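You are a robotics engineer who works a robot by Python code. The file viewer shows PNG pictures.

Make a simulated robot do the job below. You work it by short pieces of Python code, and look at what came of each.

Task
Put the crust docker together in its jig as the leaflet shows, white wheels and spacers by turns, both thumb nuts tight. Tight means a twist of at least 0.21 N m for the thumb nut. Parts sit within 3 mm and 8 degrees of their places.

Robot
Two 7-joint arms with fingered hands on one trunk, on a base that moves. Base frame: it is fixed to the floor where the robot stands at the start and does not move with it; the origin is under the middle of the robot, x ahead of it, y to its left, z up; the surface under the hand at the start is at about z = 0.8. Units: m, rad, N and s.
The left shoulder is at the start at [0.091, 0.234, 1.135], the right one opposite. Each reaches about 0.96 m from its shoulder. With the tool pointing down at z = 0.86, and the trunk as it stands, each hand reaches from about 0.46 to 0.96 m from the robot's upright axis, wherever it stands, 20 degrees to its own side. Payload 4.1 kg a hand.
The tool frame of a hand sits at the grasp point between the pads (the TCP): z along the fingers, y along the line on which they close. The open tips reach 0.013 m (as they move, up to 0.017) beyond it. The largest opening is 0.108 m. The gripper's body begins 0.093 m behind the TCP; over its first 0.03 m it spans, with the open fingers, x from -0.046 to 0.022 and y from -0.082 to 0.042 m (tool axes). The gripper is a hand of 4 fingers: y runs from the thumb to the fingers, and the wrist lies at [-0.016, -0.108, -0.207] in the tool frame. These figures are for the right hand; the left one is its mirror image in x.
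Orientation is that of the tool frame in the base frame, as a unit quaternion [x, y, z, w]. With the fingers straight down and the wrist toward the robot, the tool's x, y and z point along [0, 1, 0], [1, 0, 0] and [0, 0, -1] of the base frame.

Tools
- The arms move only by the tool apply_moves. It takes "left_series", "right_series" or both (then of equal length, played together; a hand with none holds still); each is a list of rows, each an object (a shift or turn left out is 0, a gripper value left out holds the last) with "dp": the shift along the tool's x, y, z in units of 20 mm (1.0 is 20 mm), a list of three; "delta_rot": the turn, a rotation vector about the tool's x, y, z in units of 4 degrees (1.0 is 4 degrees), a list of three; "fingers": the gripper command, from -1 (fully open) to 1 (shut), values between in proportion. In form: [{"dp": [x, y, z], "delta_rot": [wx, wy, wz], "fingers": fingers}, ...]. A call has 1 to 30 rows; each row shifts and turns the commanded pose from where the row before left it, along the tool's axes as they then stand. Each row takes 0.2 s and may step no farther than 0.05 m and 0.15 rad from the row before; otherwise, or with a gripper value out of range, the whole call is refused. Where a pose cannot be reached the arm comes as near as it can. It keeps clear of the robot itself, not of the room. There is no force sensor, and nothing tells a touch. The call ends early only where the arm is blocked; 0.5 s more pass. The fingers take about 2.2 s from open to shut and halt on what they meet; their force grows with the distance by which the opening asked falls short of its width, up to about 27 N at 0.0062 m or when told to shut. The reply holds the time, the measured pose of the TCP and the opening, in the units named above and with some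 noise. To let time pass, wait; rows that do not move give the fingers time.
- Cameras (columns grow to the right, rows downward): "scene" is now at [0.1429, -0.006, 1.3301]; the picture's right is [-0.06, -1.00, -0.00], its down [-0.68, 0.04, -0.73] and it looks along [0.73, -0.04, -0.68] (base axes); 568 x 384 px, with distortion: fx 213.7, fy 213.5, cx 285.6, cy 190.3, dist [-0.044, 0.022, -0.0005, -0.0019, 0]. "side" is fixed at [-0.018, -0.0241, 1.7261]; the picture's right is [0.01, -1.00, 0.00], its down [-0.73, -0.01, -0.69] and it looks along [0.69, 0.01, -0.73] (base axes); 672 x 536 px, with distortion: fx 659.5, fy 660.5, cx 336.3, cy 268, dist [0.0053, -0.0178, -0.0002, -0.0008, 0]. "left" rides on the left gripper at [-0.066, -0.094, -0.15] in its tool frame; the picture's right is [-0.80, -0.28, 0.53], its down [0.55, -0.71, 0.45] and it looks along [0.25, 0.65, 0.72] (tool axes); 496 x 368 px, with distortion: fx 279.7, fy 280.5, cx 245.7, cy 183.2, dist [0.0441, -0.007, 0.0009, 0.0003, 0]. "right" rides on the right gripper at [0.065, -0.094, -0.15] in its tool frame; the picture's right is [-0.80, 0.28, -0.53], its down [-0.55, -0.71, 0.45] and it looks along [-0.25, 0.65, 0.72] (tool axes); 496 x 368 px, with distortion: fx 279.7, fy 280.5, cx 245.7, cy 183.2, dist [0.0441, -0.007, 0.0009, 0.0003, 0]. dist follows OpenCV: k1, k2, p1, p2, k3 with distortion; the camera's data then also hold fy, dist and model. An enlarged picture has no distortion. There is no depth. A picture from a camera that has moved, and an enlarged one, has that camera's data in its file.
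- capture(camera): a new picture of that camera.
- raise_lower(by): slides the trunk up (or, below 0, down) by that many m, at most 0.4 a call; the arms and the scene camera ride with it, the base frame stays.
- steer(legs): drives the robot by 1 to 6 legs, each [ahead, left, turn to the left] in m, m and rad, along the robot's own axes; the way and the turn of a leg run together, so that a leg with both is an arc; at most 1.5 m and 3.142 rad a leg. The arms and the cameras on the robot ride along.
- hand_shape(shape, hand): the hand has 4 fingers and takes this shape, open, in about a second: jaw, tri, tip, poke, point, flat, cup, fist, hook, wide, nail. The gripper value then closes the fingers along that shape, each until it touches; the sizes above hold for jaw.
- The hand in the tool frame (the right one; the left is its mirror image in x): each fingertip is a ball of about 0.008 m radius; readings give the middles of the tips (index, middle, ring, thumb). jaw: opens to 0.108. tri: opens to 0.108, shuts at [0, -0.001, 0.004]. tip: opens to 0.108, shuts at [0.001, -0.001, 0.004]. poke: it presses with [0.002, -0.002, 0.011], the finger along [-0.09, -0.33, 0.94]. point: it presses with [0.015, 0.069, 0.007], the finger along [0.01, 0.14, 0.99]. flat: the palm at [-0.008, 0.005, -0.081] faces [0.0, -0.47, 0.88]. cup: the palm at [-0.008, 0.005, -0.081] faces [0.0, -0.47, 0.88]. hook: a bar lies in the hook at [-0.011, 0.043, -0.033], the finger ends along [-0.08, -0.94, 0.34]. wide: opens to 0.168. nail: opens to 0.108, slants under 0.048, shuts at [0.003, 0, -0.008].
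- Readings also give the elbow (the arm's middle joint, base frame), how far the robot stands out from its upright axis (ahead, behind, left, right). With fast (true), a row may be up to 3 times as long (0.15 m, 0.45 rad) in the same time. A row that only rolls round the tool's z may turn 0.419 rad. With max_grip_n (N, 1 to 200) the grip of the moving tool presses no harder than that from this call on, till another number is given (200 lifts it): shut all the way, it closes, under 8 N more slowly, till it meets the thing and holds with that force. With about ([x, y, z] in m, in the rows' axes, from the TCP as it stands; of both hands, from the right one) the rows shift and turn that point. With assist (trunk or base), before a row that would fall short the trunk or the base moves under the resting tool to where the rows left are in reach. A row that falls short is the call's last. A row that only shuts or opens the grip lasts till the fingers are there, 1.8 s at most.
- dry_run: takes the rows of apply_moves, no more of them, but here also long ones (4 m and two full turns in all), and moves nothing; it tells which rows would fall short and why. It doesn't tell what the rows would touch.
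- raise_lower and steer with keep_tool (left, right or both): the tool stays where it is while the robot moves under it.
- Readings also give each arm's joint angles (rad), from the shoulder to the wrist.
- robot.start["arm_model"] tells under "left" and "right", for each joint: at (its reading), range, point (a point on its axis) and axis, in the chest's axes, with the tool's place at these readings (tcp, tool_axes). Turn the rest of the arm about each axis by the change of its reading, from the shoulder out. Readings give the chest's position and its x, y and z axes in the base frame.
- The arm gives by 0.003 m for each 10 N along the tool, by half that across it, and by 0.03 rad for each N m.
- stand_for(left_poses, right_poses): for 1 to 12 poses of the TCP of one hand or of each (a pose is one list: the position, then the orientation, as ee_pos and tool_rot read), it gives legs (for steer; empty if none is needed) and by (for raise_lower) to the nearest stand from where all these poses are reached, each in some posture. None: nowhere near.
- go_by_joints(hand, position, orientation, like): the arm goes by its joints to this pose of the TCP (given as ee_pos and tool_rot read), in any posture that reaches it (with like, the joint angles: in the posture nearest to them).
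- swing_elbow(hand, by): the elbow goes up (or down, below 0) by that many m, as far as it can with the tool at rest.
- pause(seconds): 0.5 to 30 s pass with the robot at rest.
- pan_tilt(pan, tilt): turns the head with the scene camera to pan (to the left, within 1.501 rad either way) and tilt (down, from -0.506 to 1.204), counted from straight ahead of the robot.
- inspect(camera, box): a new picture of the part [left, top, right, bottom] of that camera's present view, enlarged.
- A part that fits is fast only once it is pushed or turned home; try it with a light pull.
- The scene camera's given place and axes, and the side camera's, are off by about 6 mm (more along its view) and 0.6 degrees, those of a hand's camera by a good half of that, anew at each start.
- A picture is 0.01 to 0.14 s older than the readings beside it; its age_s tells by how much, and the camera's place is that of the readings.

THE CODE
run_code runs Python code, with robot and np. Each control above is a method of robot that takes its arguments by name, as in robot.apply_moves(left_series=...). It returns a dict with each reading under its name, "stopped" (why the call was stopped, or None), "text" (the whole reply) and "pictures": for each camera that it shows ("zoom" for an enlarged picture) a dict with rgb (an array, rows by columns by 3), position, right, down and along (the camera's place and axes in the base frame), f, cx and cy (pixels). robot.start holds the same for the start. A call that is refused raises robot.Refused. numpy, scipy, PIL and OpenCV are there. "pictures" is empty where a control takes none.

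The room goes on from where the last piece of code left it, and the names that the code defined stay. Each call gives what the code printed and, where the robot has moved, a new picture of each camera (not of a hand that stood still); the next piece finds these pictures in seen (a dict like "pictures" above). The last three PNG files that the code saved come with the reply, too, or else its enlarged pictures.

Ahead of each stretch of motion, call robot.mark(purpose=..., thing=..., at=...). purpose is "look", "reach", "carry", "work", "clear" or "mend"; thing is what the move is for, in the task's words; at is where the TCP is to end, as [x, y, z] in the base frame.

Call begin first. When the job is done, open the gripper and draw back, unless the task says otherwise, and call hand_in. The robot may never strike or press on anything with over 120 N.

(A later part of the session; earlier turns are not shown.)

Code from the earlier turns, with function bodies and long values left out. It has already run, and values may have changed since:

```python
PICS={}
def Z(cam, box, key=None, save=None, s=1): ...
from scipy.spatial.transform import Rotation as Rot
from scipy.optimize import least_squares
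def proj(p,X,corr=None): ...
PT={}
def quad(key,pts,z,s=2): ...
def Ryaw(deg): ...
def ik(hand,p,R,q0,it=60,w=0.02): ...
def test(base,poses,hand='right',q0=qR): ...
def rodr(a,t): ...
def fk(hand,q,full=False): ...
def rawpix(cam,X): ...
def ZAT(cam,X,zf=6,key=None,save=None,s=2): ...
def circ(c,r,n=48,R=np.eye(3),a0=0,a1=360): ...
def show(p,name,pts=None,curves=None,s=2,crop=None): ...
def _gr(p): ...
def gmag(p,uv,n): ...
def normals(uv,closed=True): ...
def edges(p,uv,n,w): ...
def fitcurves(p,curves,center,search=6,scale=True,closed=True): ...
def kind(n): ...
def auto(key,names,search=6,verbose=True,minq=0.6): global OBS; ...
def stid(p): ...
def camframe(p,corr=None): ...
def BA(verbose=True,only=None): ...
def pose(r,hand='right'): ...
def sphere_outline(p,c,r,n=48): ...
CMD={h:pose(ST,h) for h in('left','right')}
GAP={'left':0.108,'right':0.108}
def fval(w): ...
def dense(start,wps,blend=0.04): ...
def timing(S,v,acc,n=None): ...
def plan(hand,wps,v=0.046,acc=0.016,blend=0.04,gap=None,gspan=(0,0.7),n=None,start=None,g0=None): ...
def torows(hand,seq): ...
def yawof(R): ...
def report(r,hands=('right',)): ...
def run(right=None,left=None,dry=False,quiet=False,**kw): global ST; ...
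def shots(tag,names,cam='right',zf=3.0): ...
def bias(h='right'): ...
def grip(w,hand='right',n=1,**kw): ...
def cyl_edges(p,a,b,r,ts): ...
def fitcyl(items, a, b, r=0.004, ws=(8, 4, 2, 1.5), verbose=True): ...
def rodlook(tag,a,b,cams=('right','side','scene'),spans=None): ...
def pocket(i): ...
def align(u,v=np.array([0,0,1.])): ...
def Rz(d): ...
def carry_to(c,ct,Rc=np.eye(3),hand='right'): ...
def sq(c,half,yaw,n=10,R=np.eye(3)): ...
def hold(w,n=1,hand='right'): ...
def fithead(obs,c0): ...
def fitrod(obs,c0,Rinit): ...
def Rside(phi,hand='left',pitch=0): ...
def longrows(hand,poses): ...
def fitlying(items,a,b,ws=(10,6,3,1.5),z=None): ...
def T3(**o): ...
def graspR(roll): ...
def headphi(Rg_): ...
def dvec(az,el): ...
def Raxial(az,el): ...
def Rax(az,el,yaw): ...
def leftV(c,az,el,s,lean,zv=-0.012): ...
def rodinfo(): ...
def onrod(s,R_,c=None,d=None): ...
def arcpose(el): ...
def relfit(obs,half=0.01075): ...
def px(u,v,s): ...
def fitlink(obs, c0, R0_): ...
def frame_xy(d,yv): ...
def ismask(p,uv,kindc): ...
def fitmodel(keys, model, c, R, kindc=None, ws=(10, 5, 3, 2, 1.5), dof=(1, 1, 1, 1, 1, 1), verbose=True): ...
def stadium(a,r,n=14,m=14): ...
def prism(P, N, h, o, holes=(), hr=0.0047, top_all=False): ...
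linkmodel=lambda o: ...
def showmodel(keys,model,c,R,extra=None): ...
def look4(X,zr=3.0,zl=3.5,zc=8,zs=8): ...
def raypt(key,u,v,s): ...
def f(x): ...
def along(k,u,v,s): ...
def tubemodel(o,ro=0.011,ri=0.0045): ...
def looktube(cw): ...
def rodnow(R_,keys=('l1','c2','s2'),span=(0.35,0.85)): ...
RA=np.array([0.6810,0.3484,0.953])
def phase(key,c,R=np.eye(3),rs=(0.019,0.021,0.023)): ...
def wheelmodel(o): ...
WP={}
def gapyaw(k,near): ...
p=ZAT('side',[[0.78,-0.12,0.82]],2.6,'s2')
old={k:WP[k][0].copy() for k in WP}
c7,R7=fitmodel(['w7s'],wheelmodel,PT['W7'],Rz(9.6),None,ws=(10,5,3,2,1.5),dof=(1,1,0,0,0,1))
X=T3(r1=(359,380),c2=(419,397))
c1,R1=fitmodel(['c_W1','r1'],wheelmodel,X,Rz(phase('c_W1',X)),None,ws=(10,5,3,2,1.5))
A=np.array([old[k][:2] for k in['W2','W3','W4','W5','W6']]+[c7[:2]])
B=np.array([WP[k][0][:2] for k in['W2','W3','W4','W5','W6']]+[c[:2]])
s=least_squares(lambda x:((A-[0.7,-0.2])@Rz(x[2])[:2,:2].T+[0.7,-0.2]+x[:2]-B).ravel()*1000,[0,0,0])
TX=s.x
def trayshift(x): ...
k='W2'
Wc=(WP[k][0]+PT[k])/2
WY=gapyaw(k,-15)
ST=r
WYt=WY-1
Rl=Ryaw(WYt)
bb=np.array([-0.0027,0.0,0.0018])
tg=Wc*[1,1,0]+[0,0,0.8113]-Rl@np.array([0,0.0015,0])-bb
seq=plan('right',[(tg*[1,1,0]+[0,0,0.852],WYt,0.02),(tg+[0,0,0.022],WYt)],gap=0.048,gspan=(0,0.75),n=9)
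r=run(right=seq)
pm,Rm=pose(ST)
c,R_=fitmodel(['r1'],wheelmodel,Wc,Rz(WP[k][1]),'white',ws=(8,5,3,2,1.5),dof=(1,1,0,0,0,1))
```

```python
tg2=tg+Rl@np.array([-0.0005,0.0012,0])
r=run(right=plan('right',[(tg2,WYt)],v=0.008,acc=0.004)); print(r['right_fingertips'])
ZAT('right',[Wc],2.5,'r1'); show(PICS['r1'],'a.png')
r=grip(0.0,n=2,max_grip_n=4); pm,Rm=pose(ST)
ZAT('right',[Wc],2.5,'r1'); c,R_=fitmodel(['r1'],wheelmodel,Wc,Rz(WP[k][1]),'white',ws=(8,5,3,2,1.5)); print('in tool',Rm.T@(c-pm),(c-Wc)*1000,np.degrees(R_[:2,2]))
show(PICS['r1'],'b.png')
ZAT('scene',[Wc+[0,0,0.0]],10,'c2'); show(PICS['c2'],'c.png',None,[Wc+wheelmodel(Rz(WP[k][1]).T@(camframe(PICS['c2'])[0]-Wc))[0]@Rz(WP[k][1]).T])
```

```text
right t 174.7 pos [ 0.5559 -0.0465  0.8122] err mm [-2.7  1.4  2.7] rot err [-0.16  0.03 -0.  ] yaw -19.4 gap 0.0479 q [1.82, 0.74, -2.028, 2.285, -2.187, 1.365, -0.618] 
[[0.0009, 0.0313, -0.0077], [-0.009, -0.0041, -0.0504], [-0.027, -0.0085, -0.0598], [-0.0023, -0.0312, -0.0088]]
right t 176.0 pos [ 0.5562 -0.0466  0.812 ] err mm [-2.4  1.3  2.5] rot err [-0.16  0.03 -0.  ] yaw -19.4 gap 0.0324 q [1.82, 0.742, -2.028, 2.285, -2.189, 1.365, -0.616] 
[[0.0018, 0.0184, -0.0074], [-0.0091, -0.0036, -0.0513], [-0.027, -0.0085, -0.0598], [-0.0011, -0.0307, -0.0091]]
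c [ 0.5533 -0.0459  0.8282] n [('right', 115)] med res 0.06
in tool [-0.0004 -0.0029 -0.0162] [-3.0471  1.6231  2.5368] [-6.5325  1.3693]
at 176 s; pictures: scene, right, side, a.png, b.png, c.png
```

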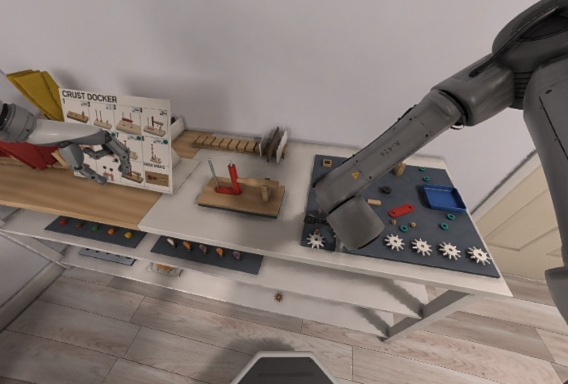

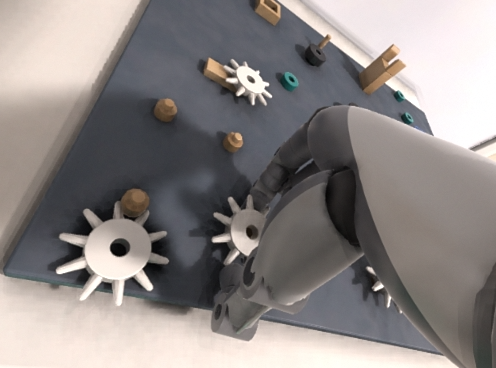

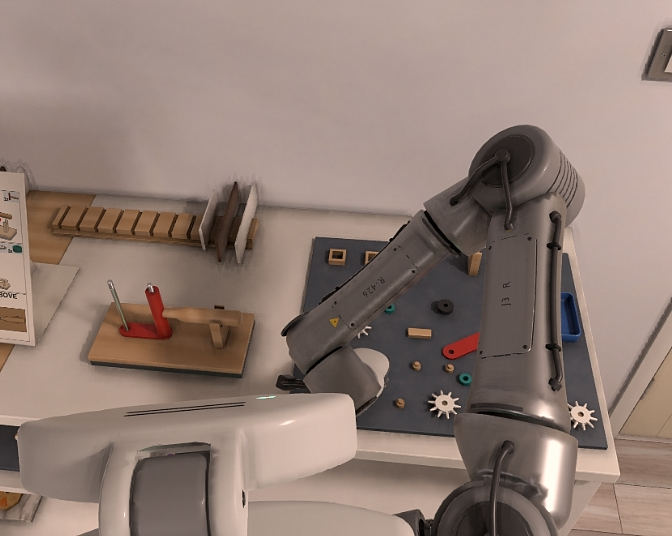

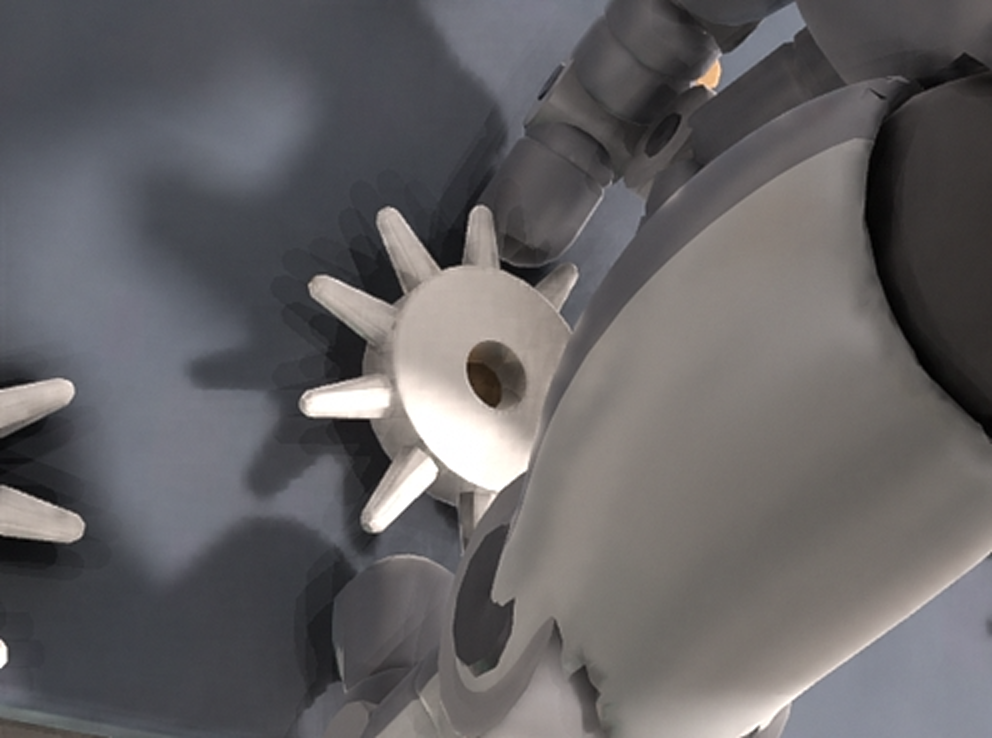

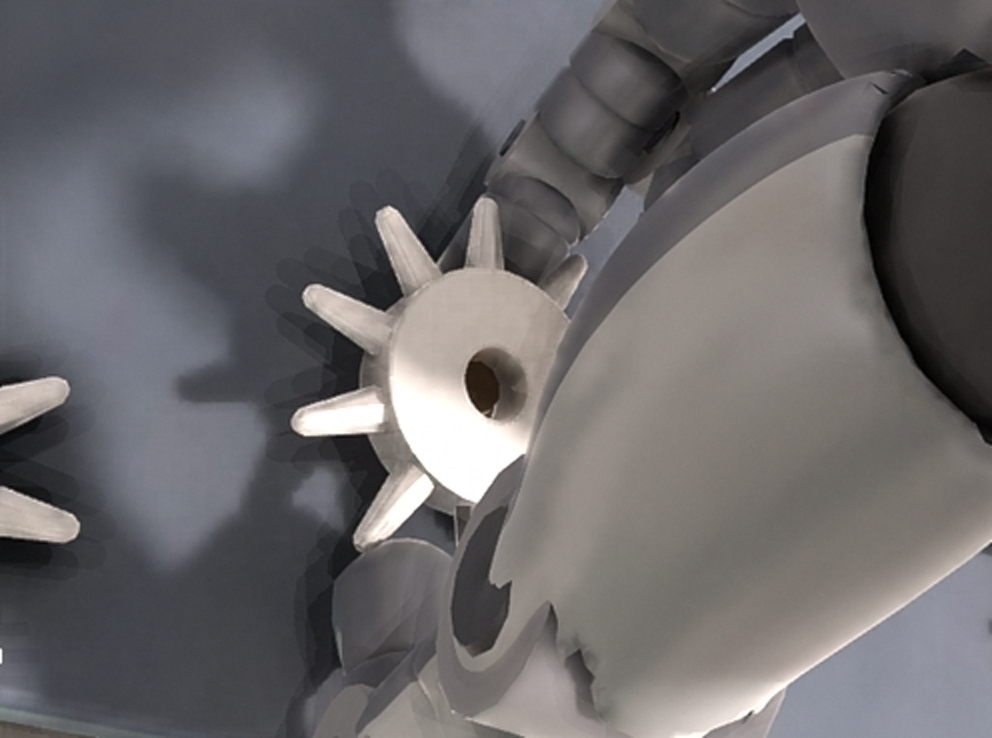

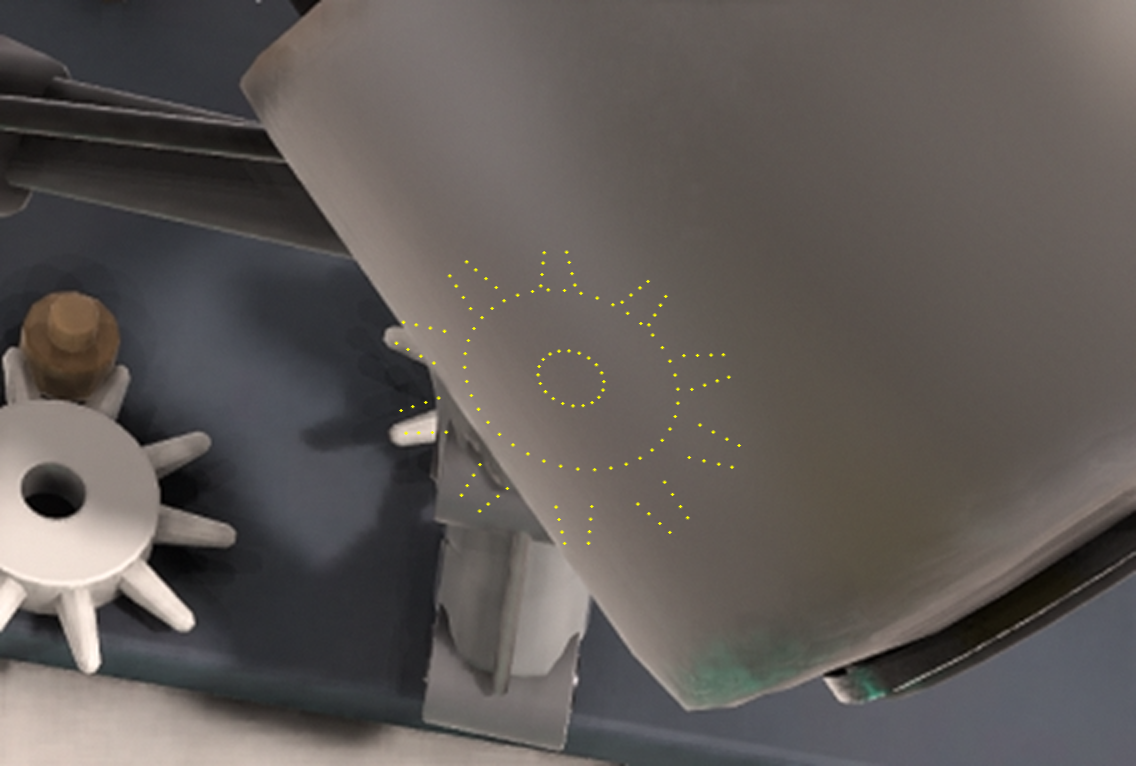

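```python
def wheel_in_tool(ct0,Rt0,key='r1',zf=2.5,name='a.png',ws=(10,6,3,2,1.5)):
    pm,Rm=pose(ST); X=pm+Rm@ct0; p=ZAT('right',[X],zf,key)
    c,R_=fitmodel([key],wheelmodel,X,Rm@Rt0,'white',ws=ws)
    ct=Rm.T@(c-pm); Rt_=Rm.T@R_; print('wheel in tool mm',(ct*1000).round(1),'normal (x,y) deg',np.degrees(Rt_[:2,2]).round(1),'world tilt',np.degrees(R_[:2,2]).round(1))
    if name: show(p,name,None,[c+wheelmodel(R_.T@(camframe(p)[0]-c))[0]@R_.T])
    return ct,Rt_
ct,Rtw=Rm.T@(c-pm),Rm.T@R_
p0,Rc0=CMD['right']
r=run(right=[(p0+[0,0,d],Rc0,0.0) for d in(0.001,0.002,0.003)]); print(r['right_fingertips'])
ct,Rtw=wheel_in_tool(ct,Rtw)
X=WP['W3'][0]; ZAT('scene',[X],12,'c2'); c3,_=fitmodel(['c2'],wheelmodel,X,Rz(WP['W3'][1]),None,ws=(5,3,2,1.5),dof=(1,1,0,0,0,1),verbose=False); print('W3 moved',(c3-X)*1000)
```

```text
right t 177.1 pos [ 0.5548 -0.047   0.8145] err mm [-3.8  0.9  2. ] rot err [-0.16  0.03 -0.  ] yaw -19.4 gap 0.0248 q [1.827, 0.747, -2.026, 2.286, -2.182, 1.363, -0.623] 
[[0.0019, 0.0156, -0.009], [-0.009, -0.0042, -0.0579], [-0.0268, -0.0077, -0.0658], [0.0003, -0.024, -0.01]]
c [ 0.557  -0.0529  0.8185] n [('right', 77)] med res 0.25
wheel in tool mm [-4.8  4.1 -4. ] normal (x,y) deg [ -2.9 -11.2] world tilt [-11.5   1.2]
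W3 moved [-0.0206  0.0431  0.    ]
at 177 s; pictures: scene, right, side, a.png
```

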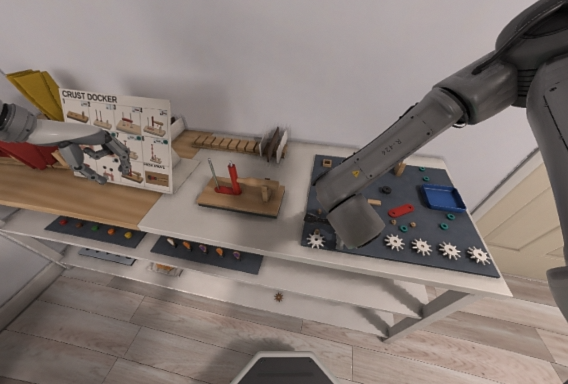

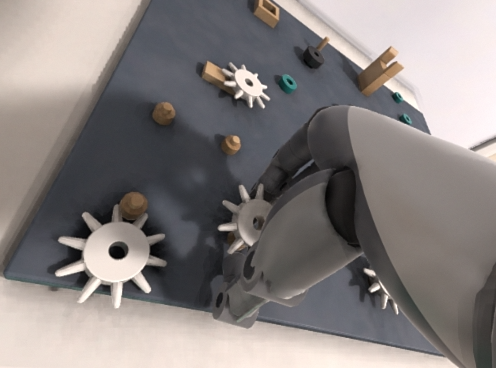

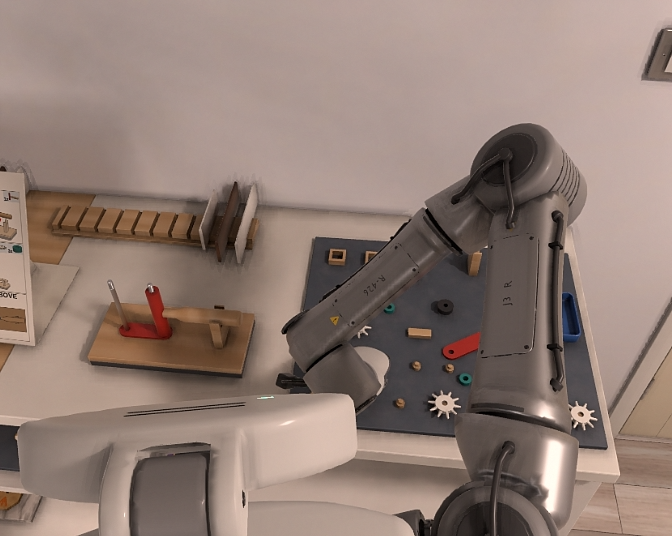

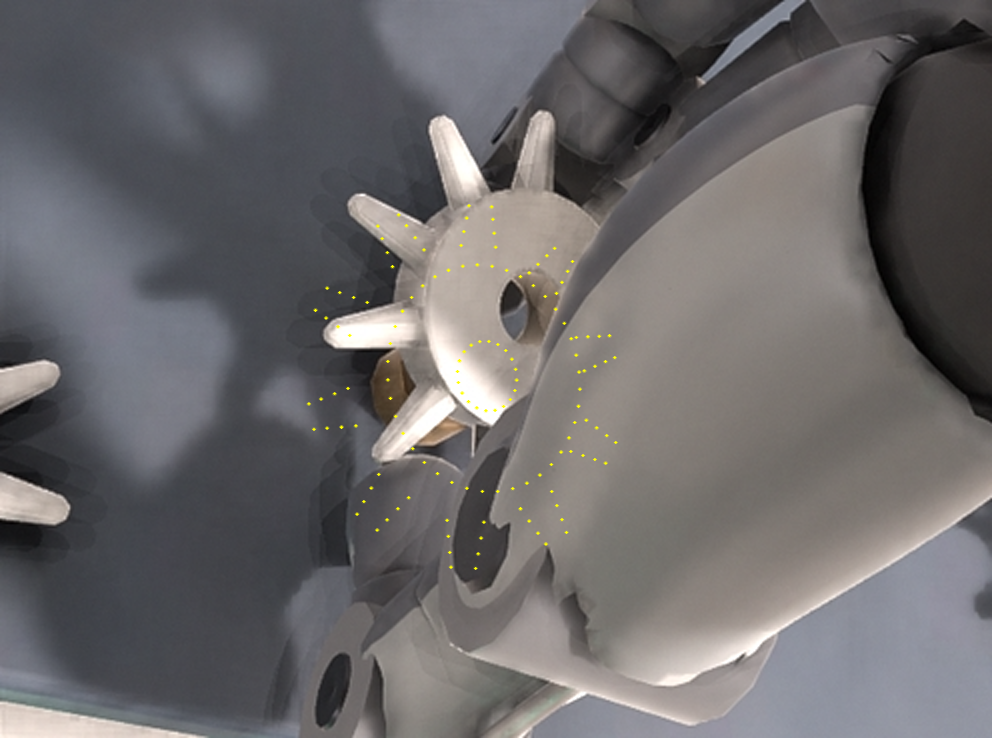

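```python
def pnpwheel(key,tips,hole,c0,R0_,s=2):
    # tips: {spike index:(u,v)}
    def f(x):
        R=R0_@Rot.from_rotvec(x[3:]).as_matrix(); r=[proj(PICS[key],x[:3]+R@(dvec(36*i,0)*0.0252+[0,0,-0.004]))-px(*uv,s) for i,uv in tips.items()]
        if hole: r.append(proj(PICS[key],x[:3])-px(*hole,s))
        return np.concatenate(r)
    q=least_squares(f,np.r_[c0,0,0,0],x_scale=[1e-3]*3+[2e-2]*3); print(q.fun.round(1)); return q.x[:3],R0_@Rot.from_rotvec(q.x[3:]).as_matrix()
pm,Rm=pose(ST)
c,R_=pnpwheel('r1',{0:(541,117),1:(438,122),2:(355,200),3:(330,335),4:(380,453)},(531,305),pm+[0,0,0.02],Rz(-0.4))
c,R_=fitmodel(['r1'],wheelmodel,c,R_,'white',ws=(3,2,1.5)); ct=Rm.T@(c-pm); Rtw=Rm.T@R_; print(ct*1000,np.degrees(np.arcsin(R_[:2,2])),Rtw)
print('thumb-side tips',[((Rtw@(dvec(36*i,0)*0.0245+[0,0,-0.004])+ct)*1000).round(1) for i in(4,5,9,0)])
showmodel(['r1'],wheelmodel,c,R_)
ZAT('scene',[c],9,'c2'); show(PICS['c2'],'b.png',None,[c+wheelmodel(R_.T@(camframe(PICS['c2'])[0]-c))[0]@R_.T])
r=robot.dry_run(right_series=[{'dp':[0,0,0]}]); print(r['text'])
```

```text
[ 0.3 -0.5 -0.1 -0.3 -0.3  1.1  0.3 -1.6  0.4  0.6 -0.6  0.7]
c [ 0.5586 -0.0474  0.8369] n [('right', 101)] med res 0.11
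[  0.8062   3.6844 -22.3983] [-18.7016  -0.5367] [[ 0.3296  0.9367 -0.1179]
 [ 0.8878 -0.35   -0.2989]
 [-0.3213 -0.0061 -0.947 ]]
thumb-side tips [array([  8.2, -17.8, -12.3]), array([ -6.8, -16.9, -10.7]), array([ -5.7,  27.5, -24.9]), array([  9.4,  26.6, -26.5])]
every row is in reach
right fingertips at the last pose, as now bent (base frame): [[0.571, -0.05, 0.823], [0.549, -0.054, 0.872], [0.54, -0.07, 0.88], [0.533, -0.039, 0.824]]
at 177 s; pictures: scene, side, a.png, b.png
```

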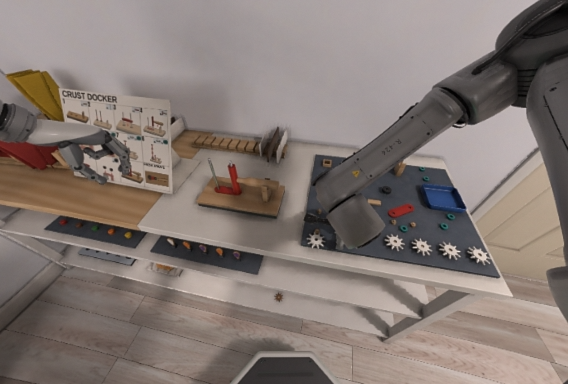

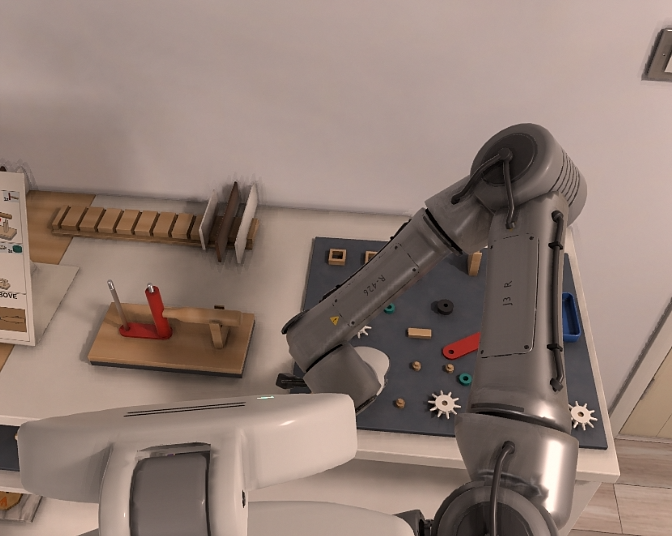

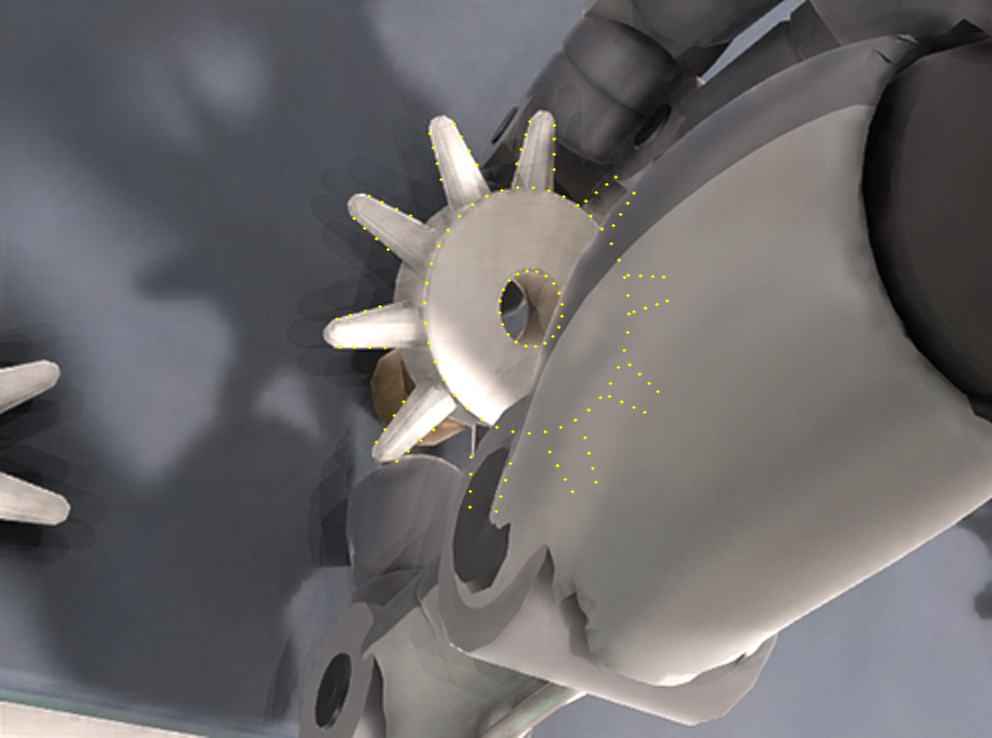

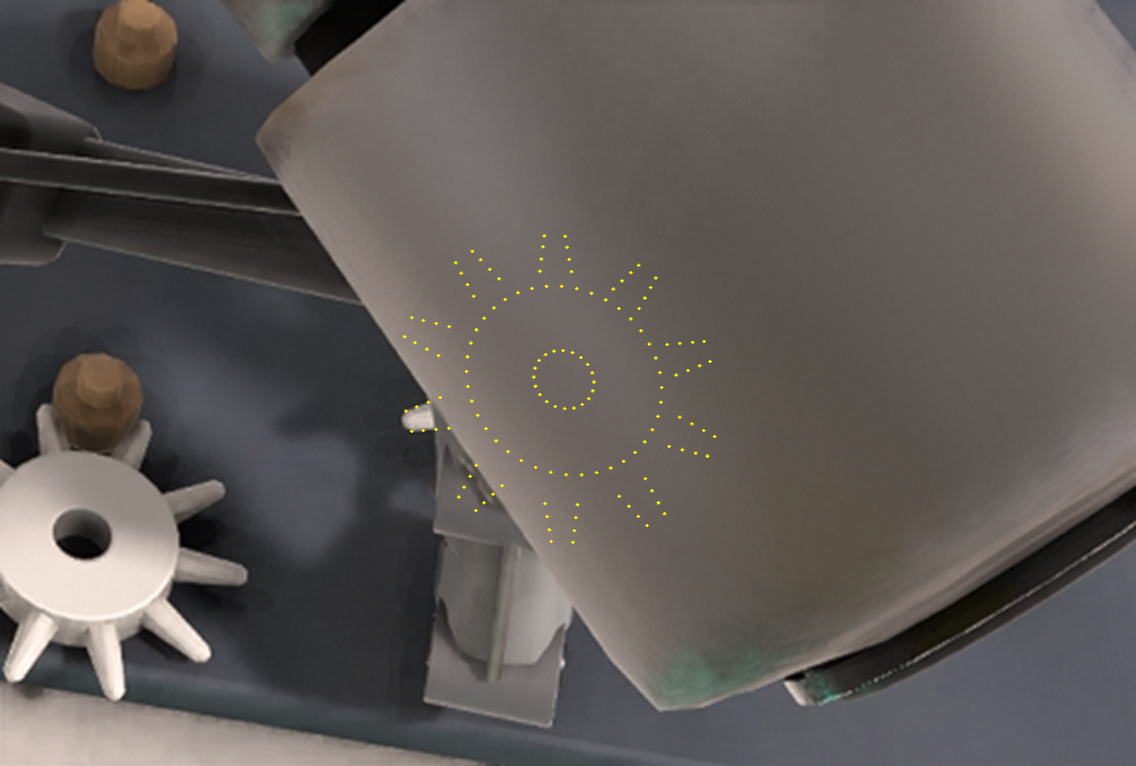

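```python
robot.mark(purpose='carry',thing='wheel 1',at=[float(RA[0]),float(RA[1]),0.93])
p0,Rc0=CMD['right']
r=run(right=[(p0+[0,0,d],Rc0,0.0) for d in(0.002,0.006,0.012,0.018,0.023,0.025)]); print(r['right_fingertips'])
ct,Rtw=wheel_in_tool(ct,Rtw)
```

```text
right t 178.8 pos [ 0.5554 -0.047   0.8394] err mm [-3.2  0.9  1.9] rot err [-0.16  0.03 -0.  ] yaw -19.4 gap 0.0192 q [1.892, 0.778, -2.018, 2.307, -2.122, 1.346, -0.653] 
[[0.0029, 0.0122, -0.0084], [-0.009, -0.0042, -0.0579], [-0.0268, -0.0077, -0.0658], [0.001, -0.0204, -0.0098]]
c [ 0.5586 -0.0488  0.861 ] n [('right', 96)] med res 0.04
wheel in tool mm [ -0.6   3.6 -21.6] normal (x,y) deg [-11.1 -18.8] world tilt [-21.4  -4.1]
at 179 s; pictures: scene, right, side, a.png
```

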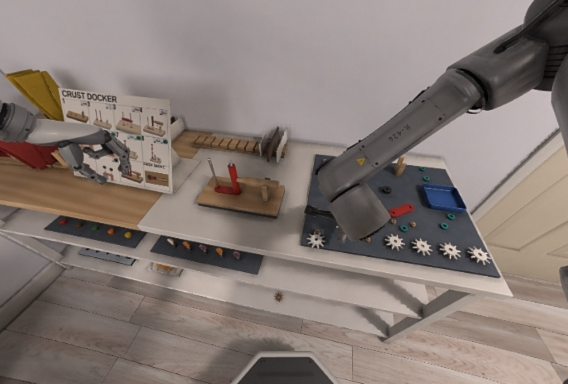

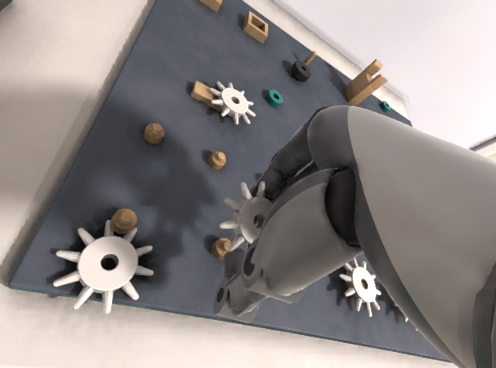

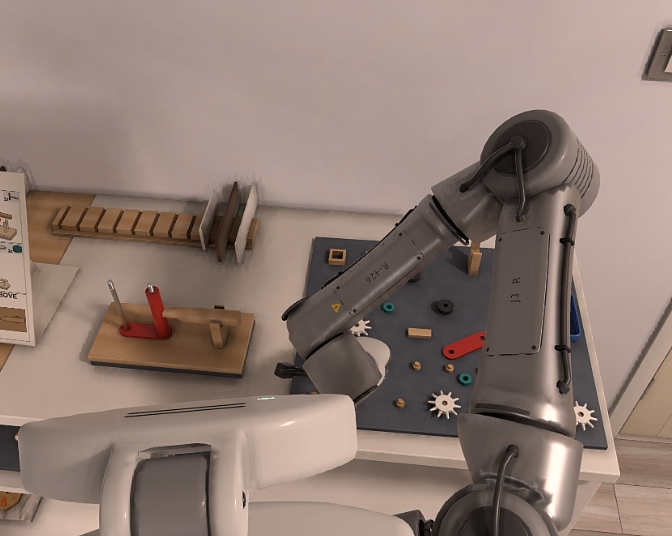

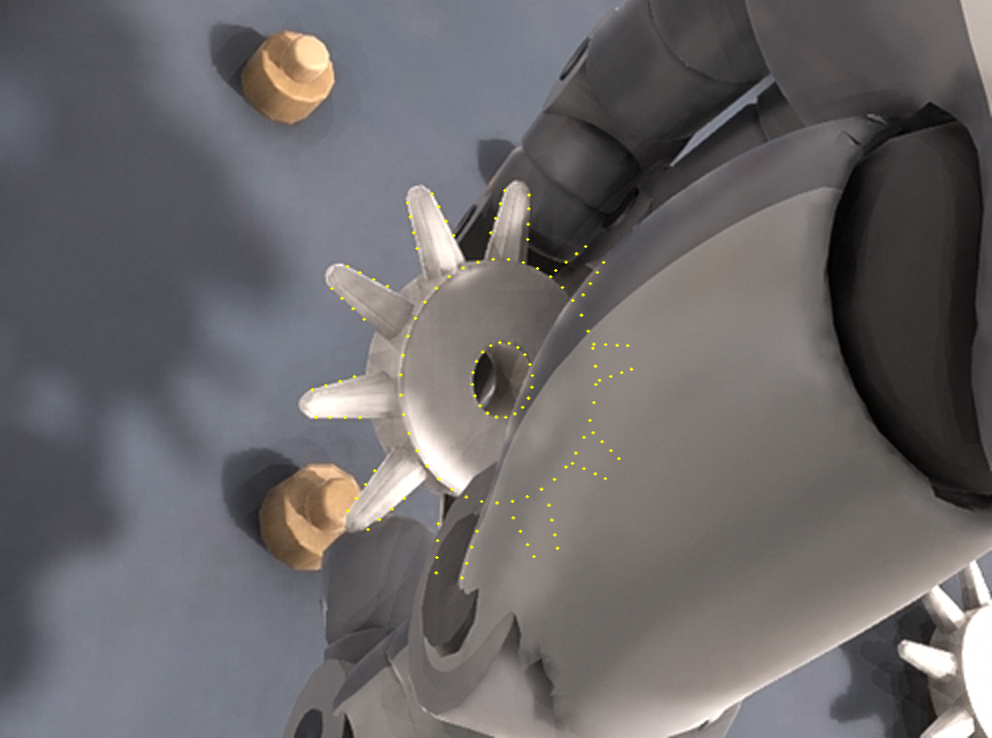

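```python
r=robot.dry_run(right_series=[{'dp':[0,0,0]}]); print(r['text']); print({k:v for k,v in r.items() if 'right' in k})
ct,Rtw=wheel_in_tool(ct,Rtw)
print('tips',[((Rtw@(dvec(36*i,0)*0.0245+[0,0,-0.004])+ct)*1000).round(1) for i in(4,5,9,0)])
pm,Rm=pose(ST); c=pm+Rm@ct; R_=Rm@Rtw
ZAT('scene',[c],9,'c2'); show(PICS['c2'],'b.png',None,[c+wheelmodel(R_.T@(camframe(PICS['c2'])[0]-c))[0]@R_.T])
p=Z('left',[0,0,496,368],'l0'); show(p,'c.png',{'w':c})
```

```text
every row is in reach
right fingertips at the last pose, as now bent (base frame): [[0.568, -0.048, 0.847], [0.549, -0.054, 0.897], [0.54, -0.07, 0.905], [0.536, -0.04, 0.849]]
{'right fingertips at the last pose, as now bent (base frame)': [[0.568, -0.048, 0.847], [0.549, -0.054, 0.897], [0.54, -0.07, 0.905], [0.536, -0.04, 0.849]]}
c [ 0.5586 -0.0487  0.861 ] n [('right', 102)] med res 0.06
wheel in tool mm [ -0.6   3.6 -21.6] normal (x,y) deg [-11.7 -18.6] world tilt [-21.4  -4.7]
tips [array([  6.9, -17.8, -11.4]), array([ -7.9, -16.3,  -8.7]), array([ -6.5,  27.5, -24.4]), array([  8.3,  26.1, -27.1])]
at 179 s; pictures: scene, side, a.png, b.png, c.png
```

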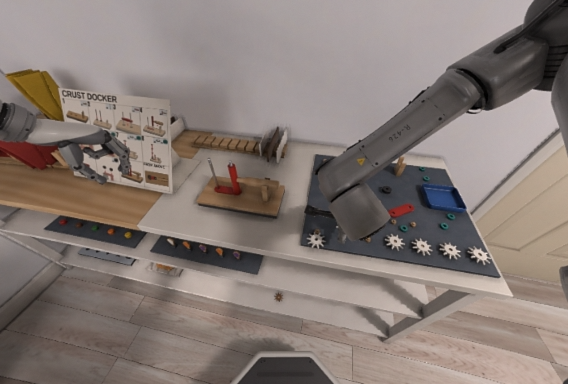

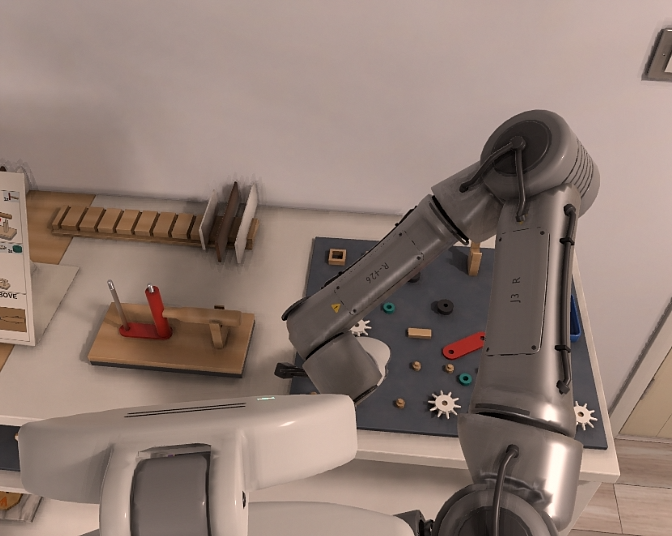

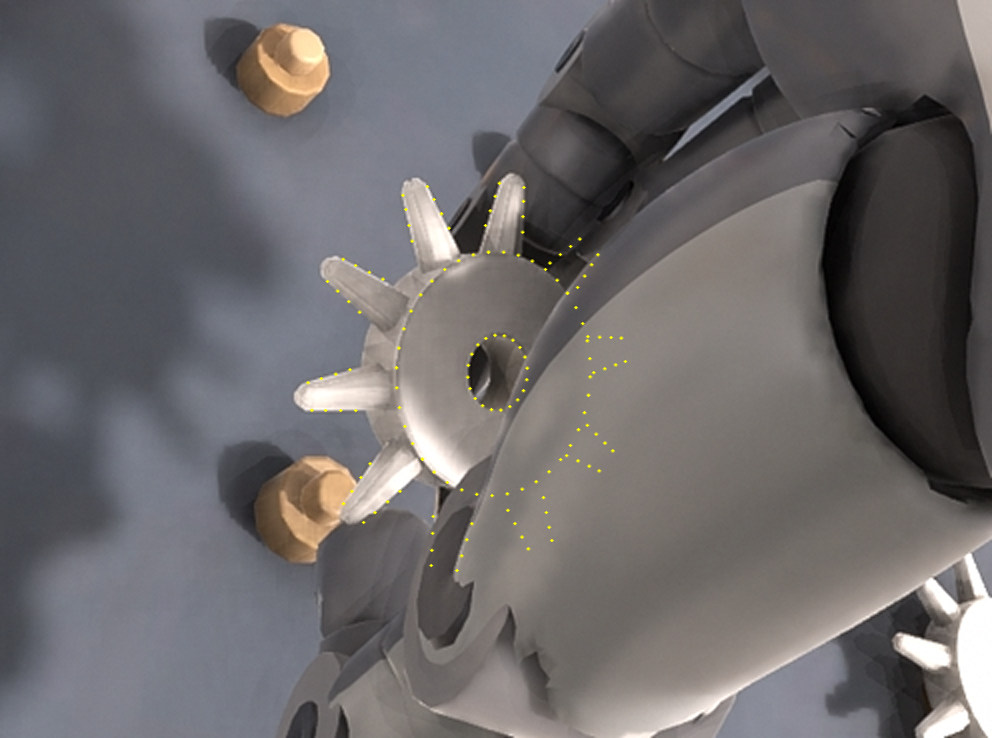

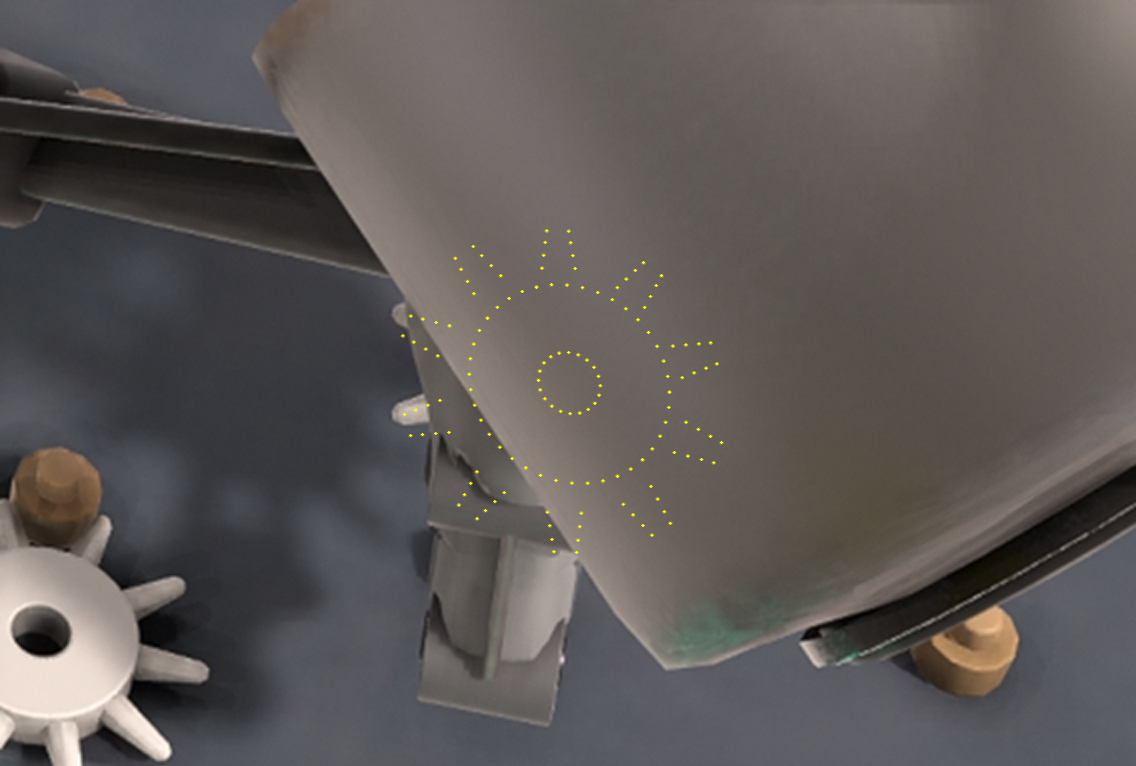

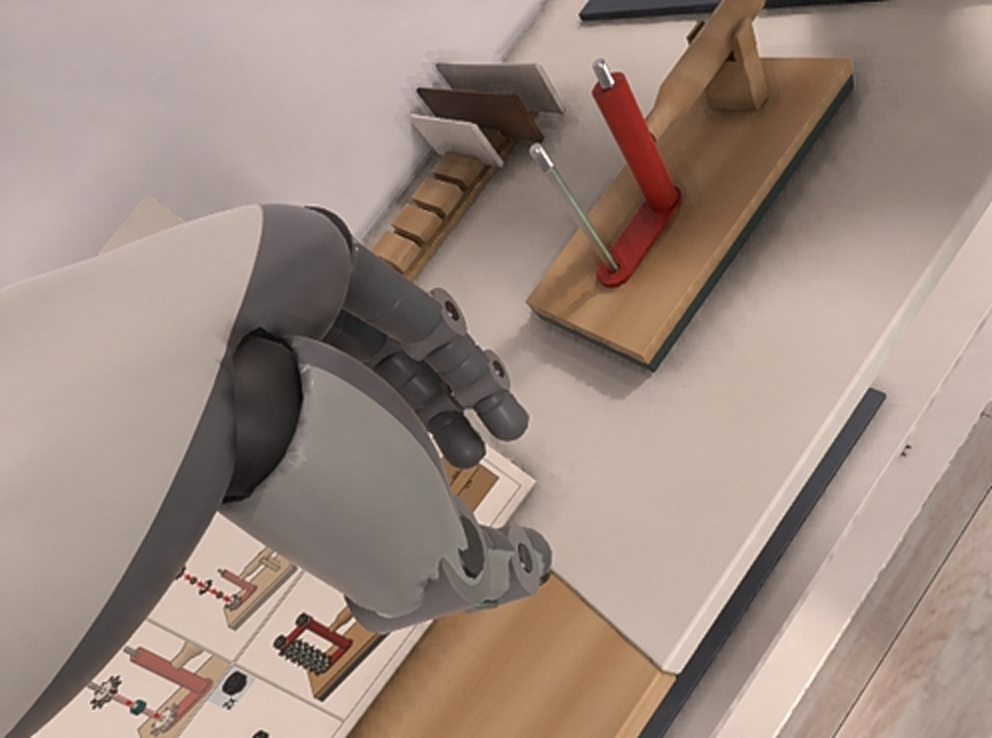

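```python
r=robot.pause(seconds=2.5); ST=r; report(r); print(r['right_fingertips'])
ct,Rtw=wheel_in_tool(ct,Rtw)
print('tips',[((Rtw@(dvec(36*i,0)*0.0245+[0,0,-0.004])+ct)*1000).round(1) for i in(4,5,9,0)])
pm,Rm=pose(ST)
ZAT('right',[pm+Rm@np.array([0.004,-0.018,-0.01])],6,'r2'); show(PICS['r2'],'b.png')
```

```text
right t 181.3 pos [ 0.5554 -0.0469  0.8392] err mm [-3.2  1.   1.7] rot err [-0.16  0.03 -0.  ] yaw -19.4 gap 0.0163 q [1.892, 0.778, -2.018, 2.306, -2.122, 1.346, -0.653] 
[[0.0032, 0.0091, -0.0079], [-0.009, -0.0042, -0.0579], [-0.0268, -0.0077, -0.0658], [-0.0002, -0.0195, -0.0085]]
c [ 0.5586 -0.0486  0.8614] n [('right', 90)] med res 0.05
wheel in tool mm [ -0.6   3.6 -22.2] normal (x,y) deg [-11.2 -20.3] world tilt [-22.8  -3.7]
tips [array([  7.1, -17.4, -11.4]), array([ -7.7, -16. ,  -8.8]), array([ -6.8,  27.4, -25.7]), array([  8. ,  26. , -28.4])]
at 181 s; pictures: scene, side, a.png, b.png
```

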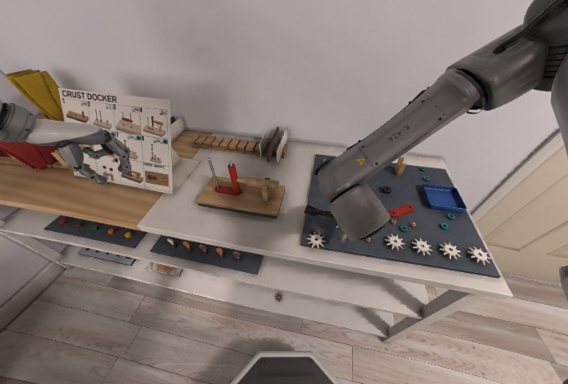

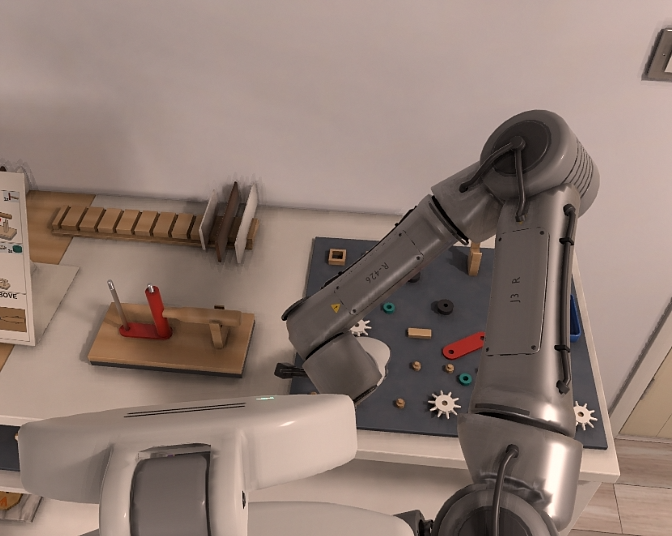

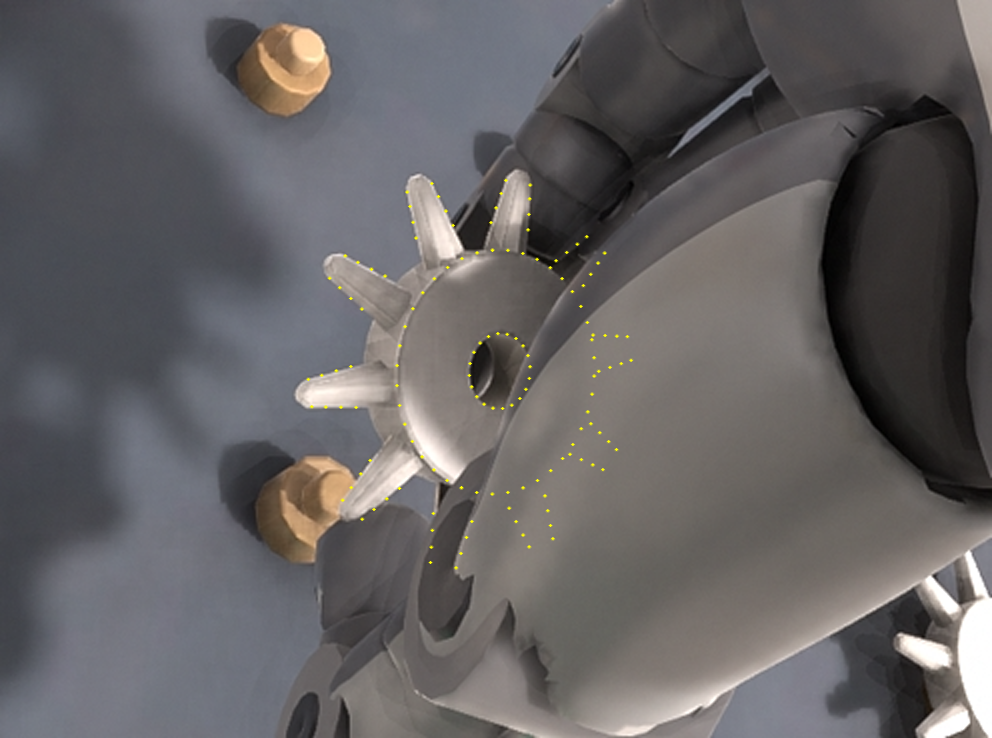

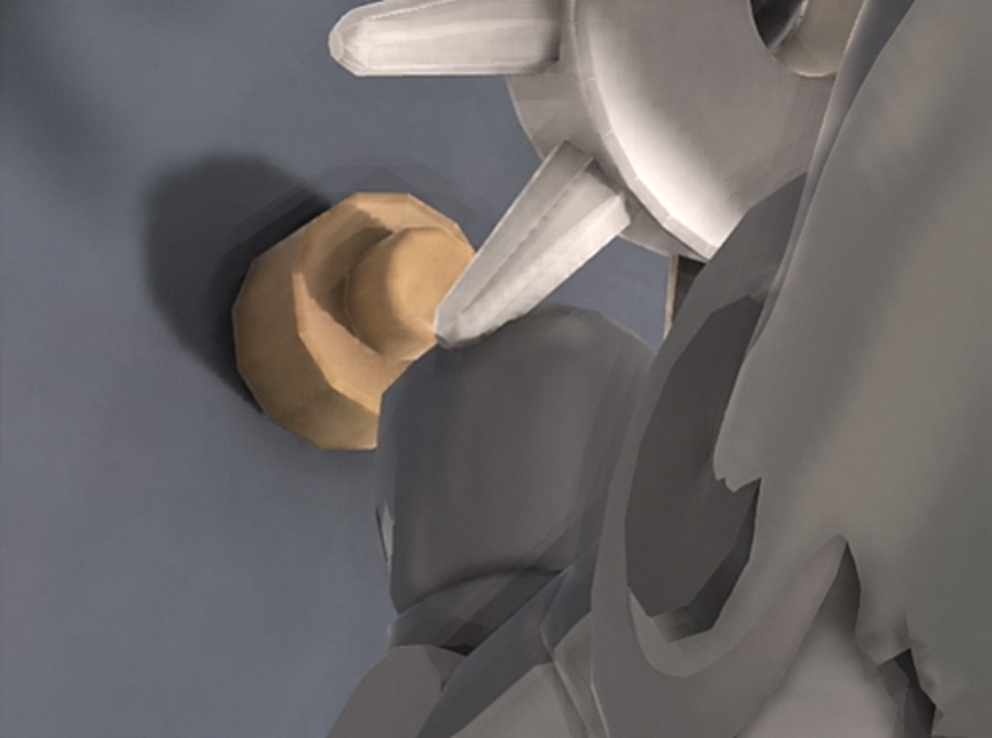

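```python
B0=np.array([0.692,-0.157,0.818])
p=ZAT('side',[B0],12,'s2'); show(p,'a.png',{'b':B0},s=1.5)
p=ZAT('scene',[[0.52,0.04,0.81]],14,'c2'); show(p,'b.png',s=2)
p=ZAT('right',[[0.52,0.04,0.81]],3,'r2'); show(p,'c.png',s=2)
```

```text
at 181 s; pictures: a.png, b.png, c.png
```

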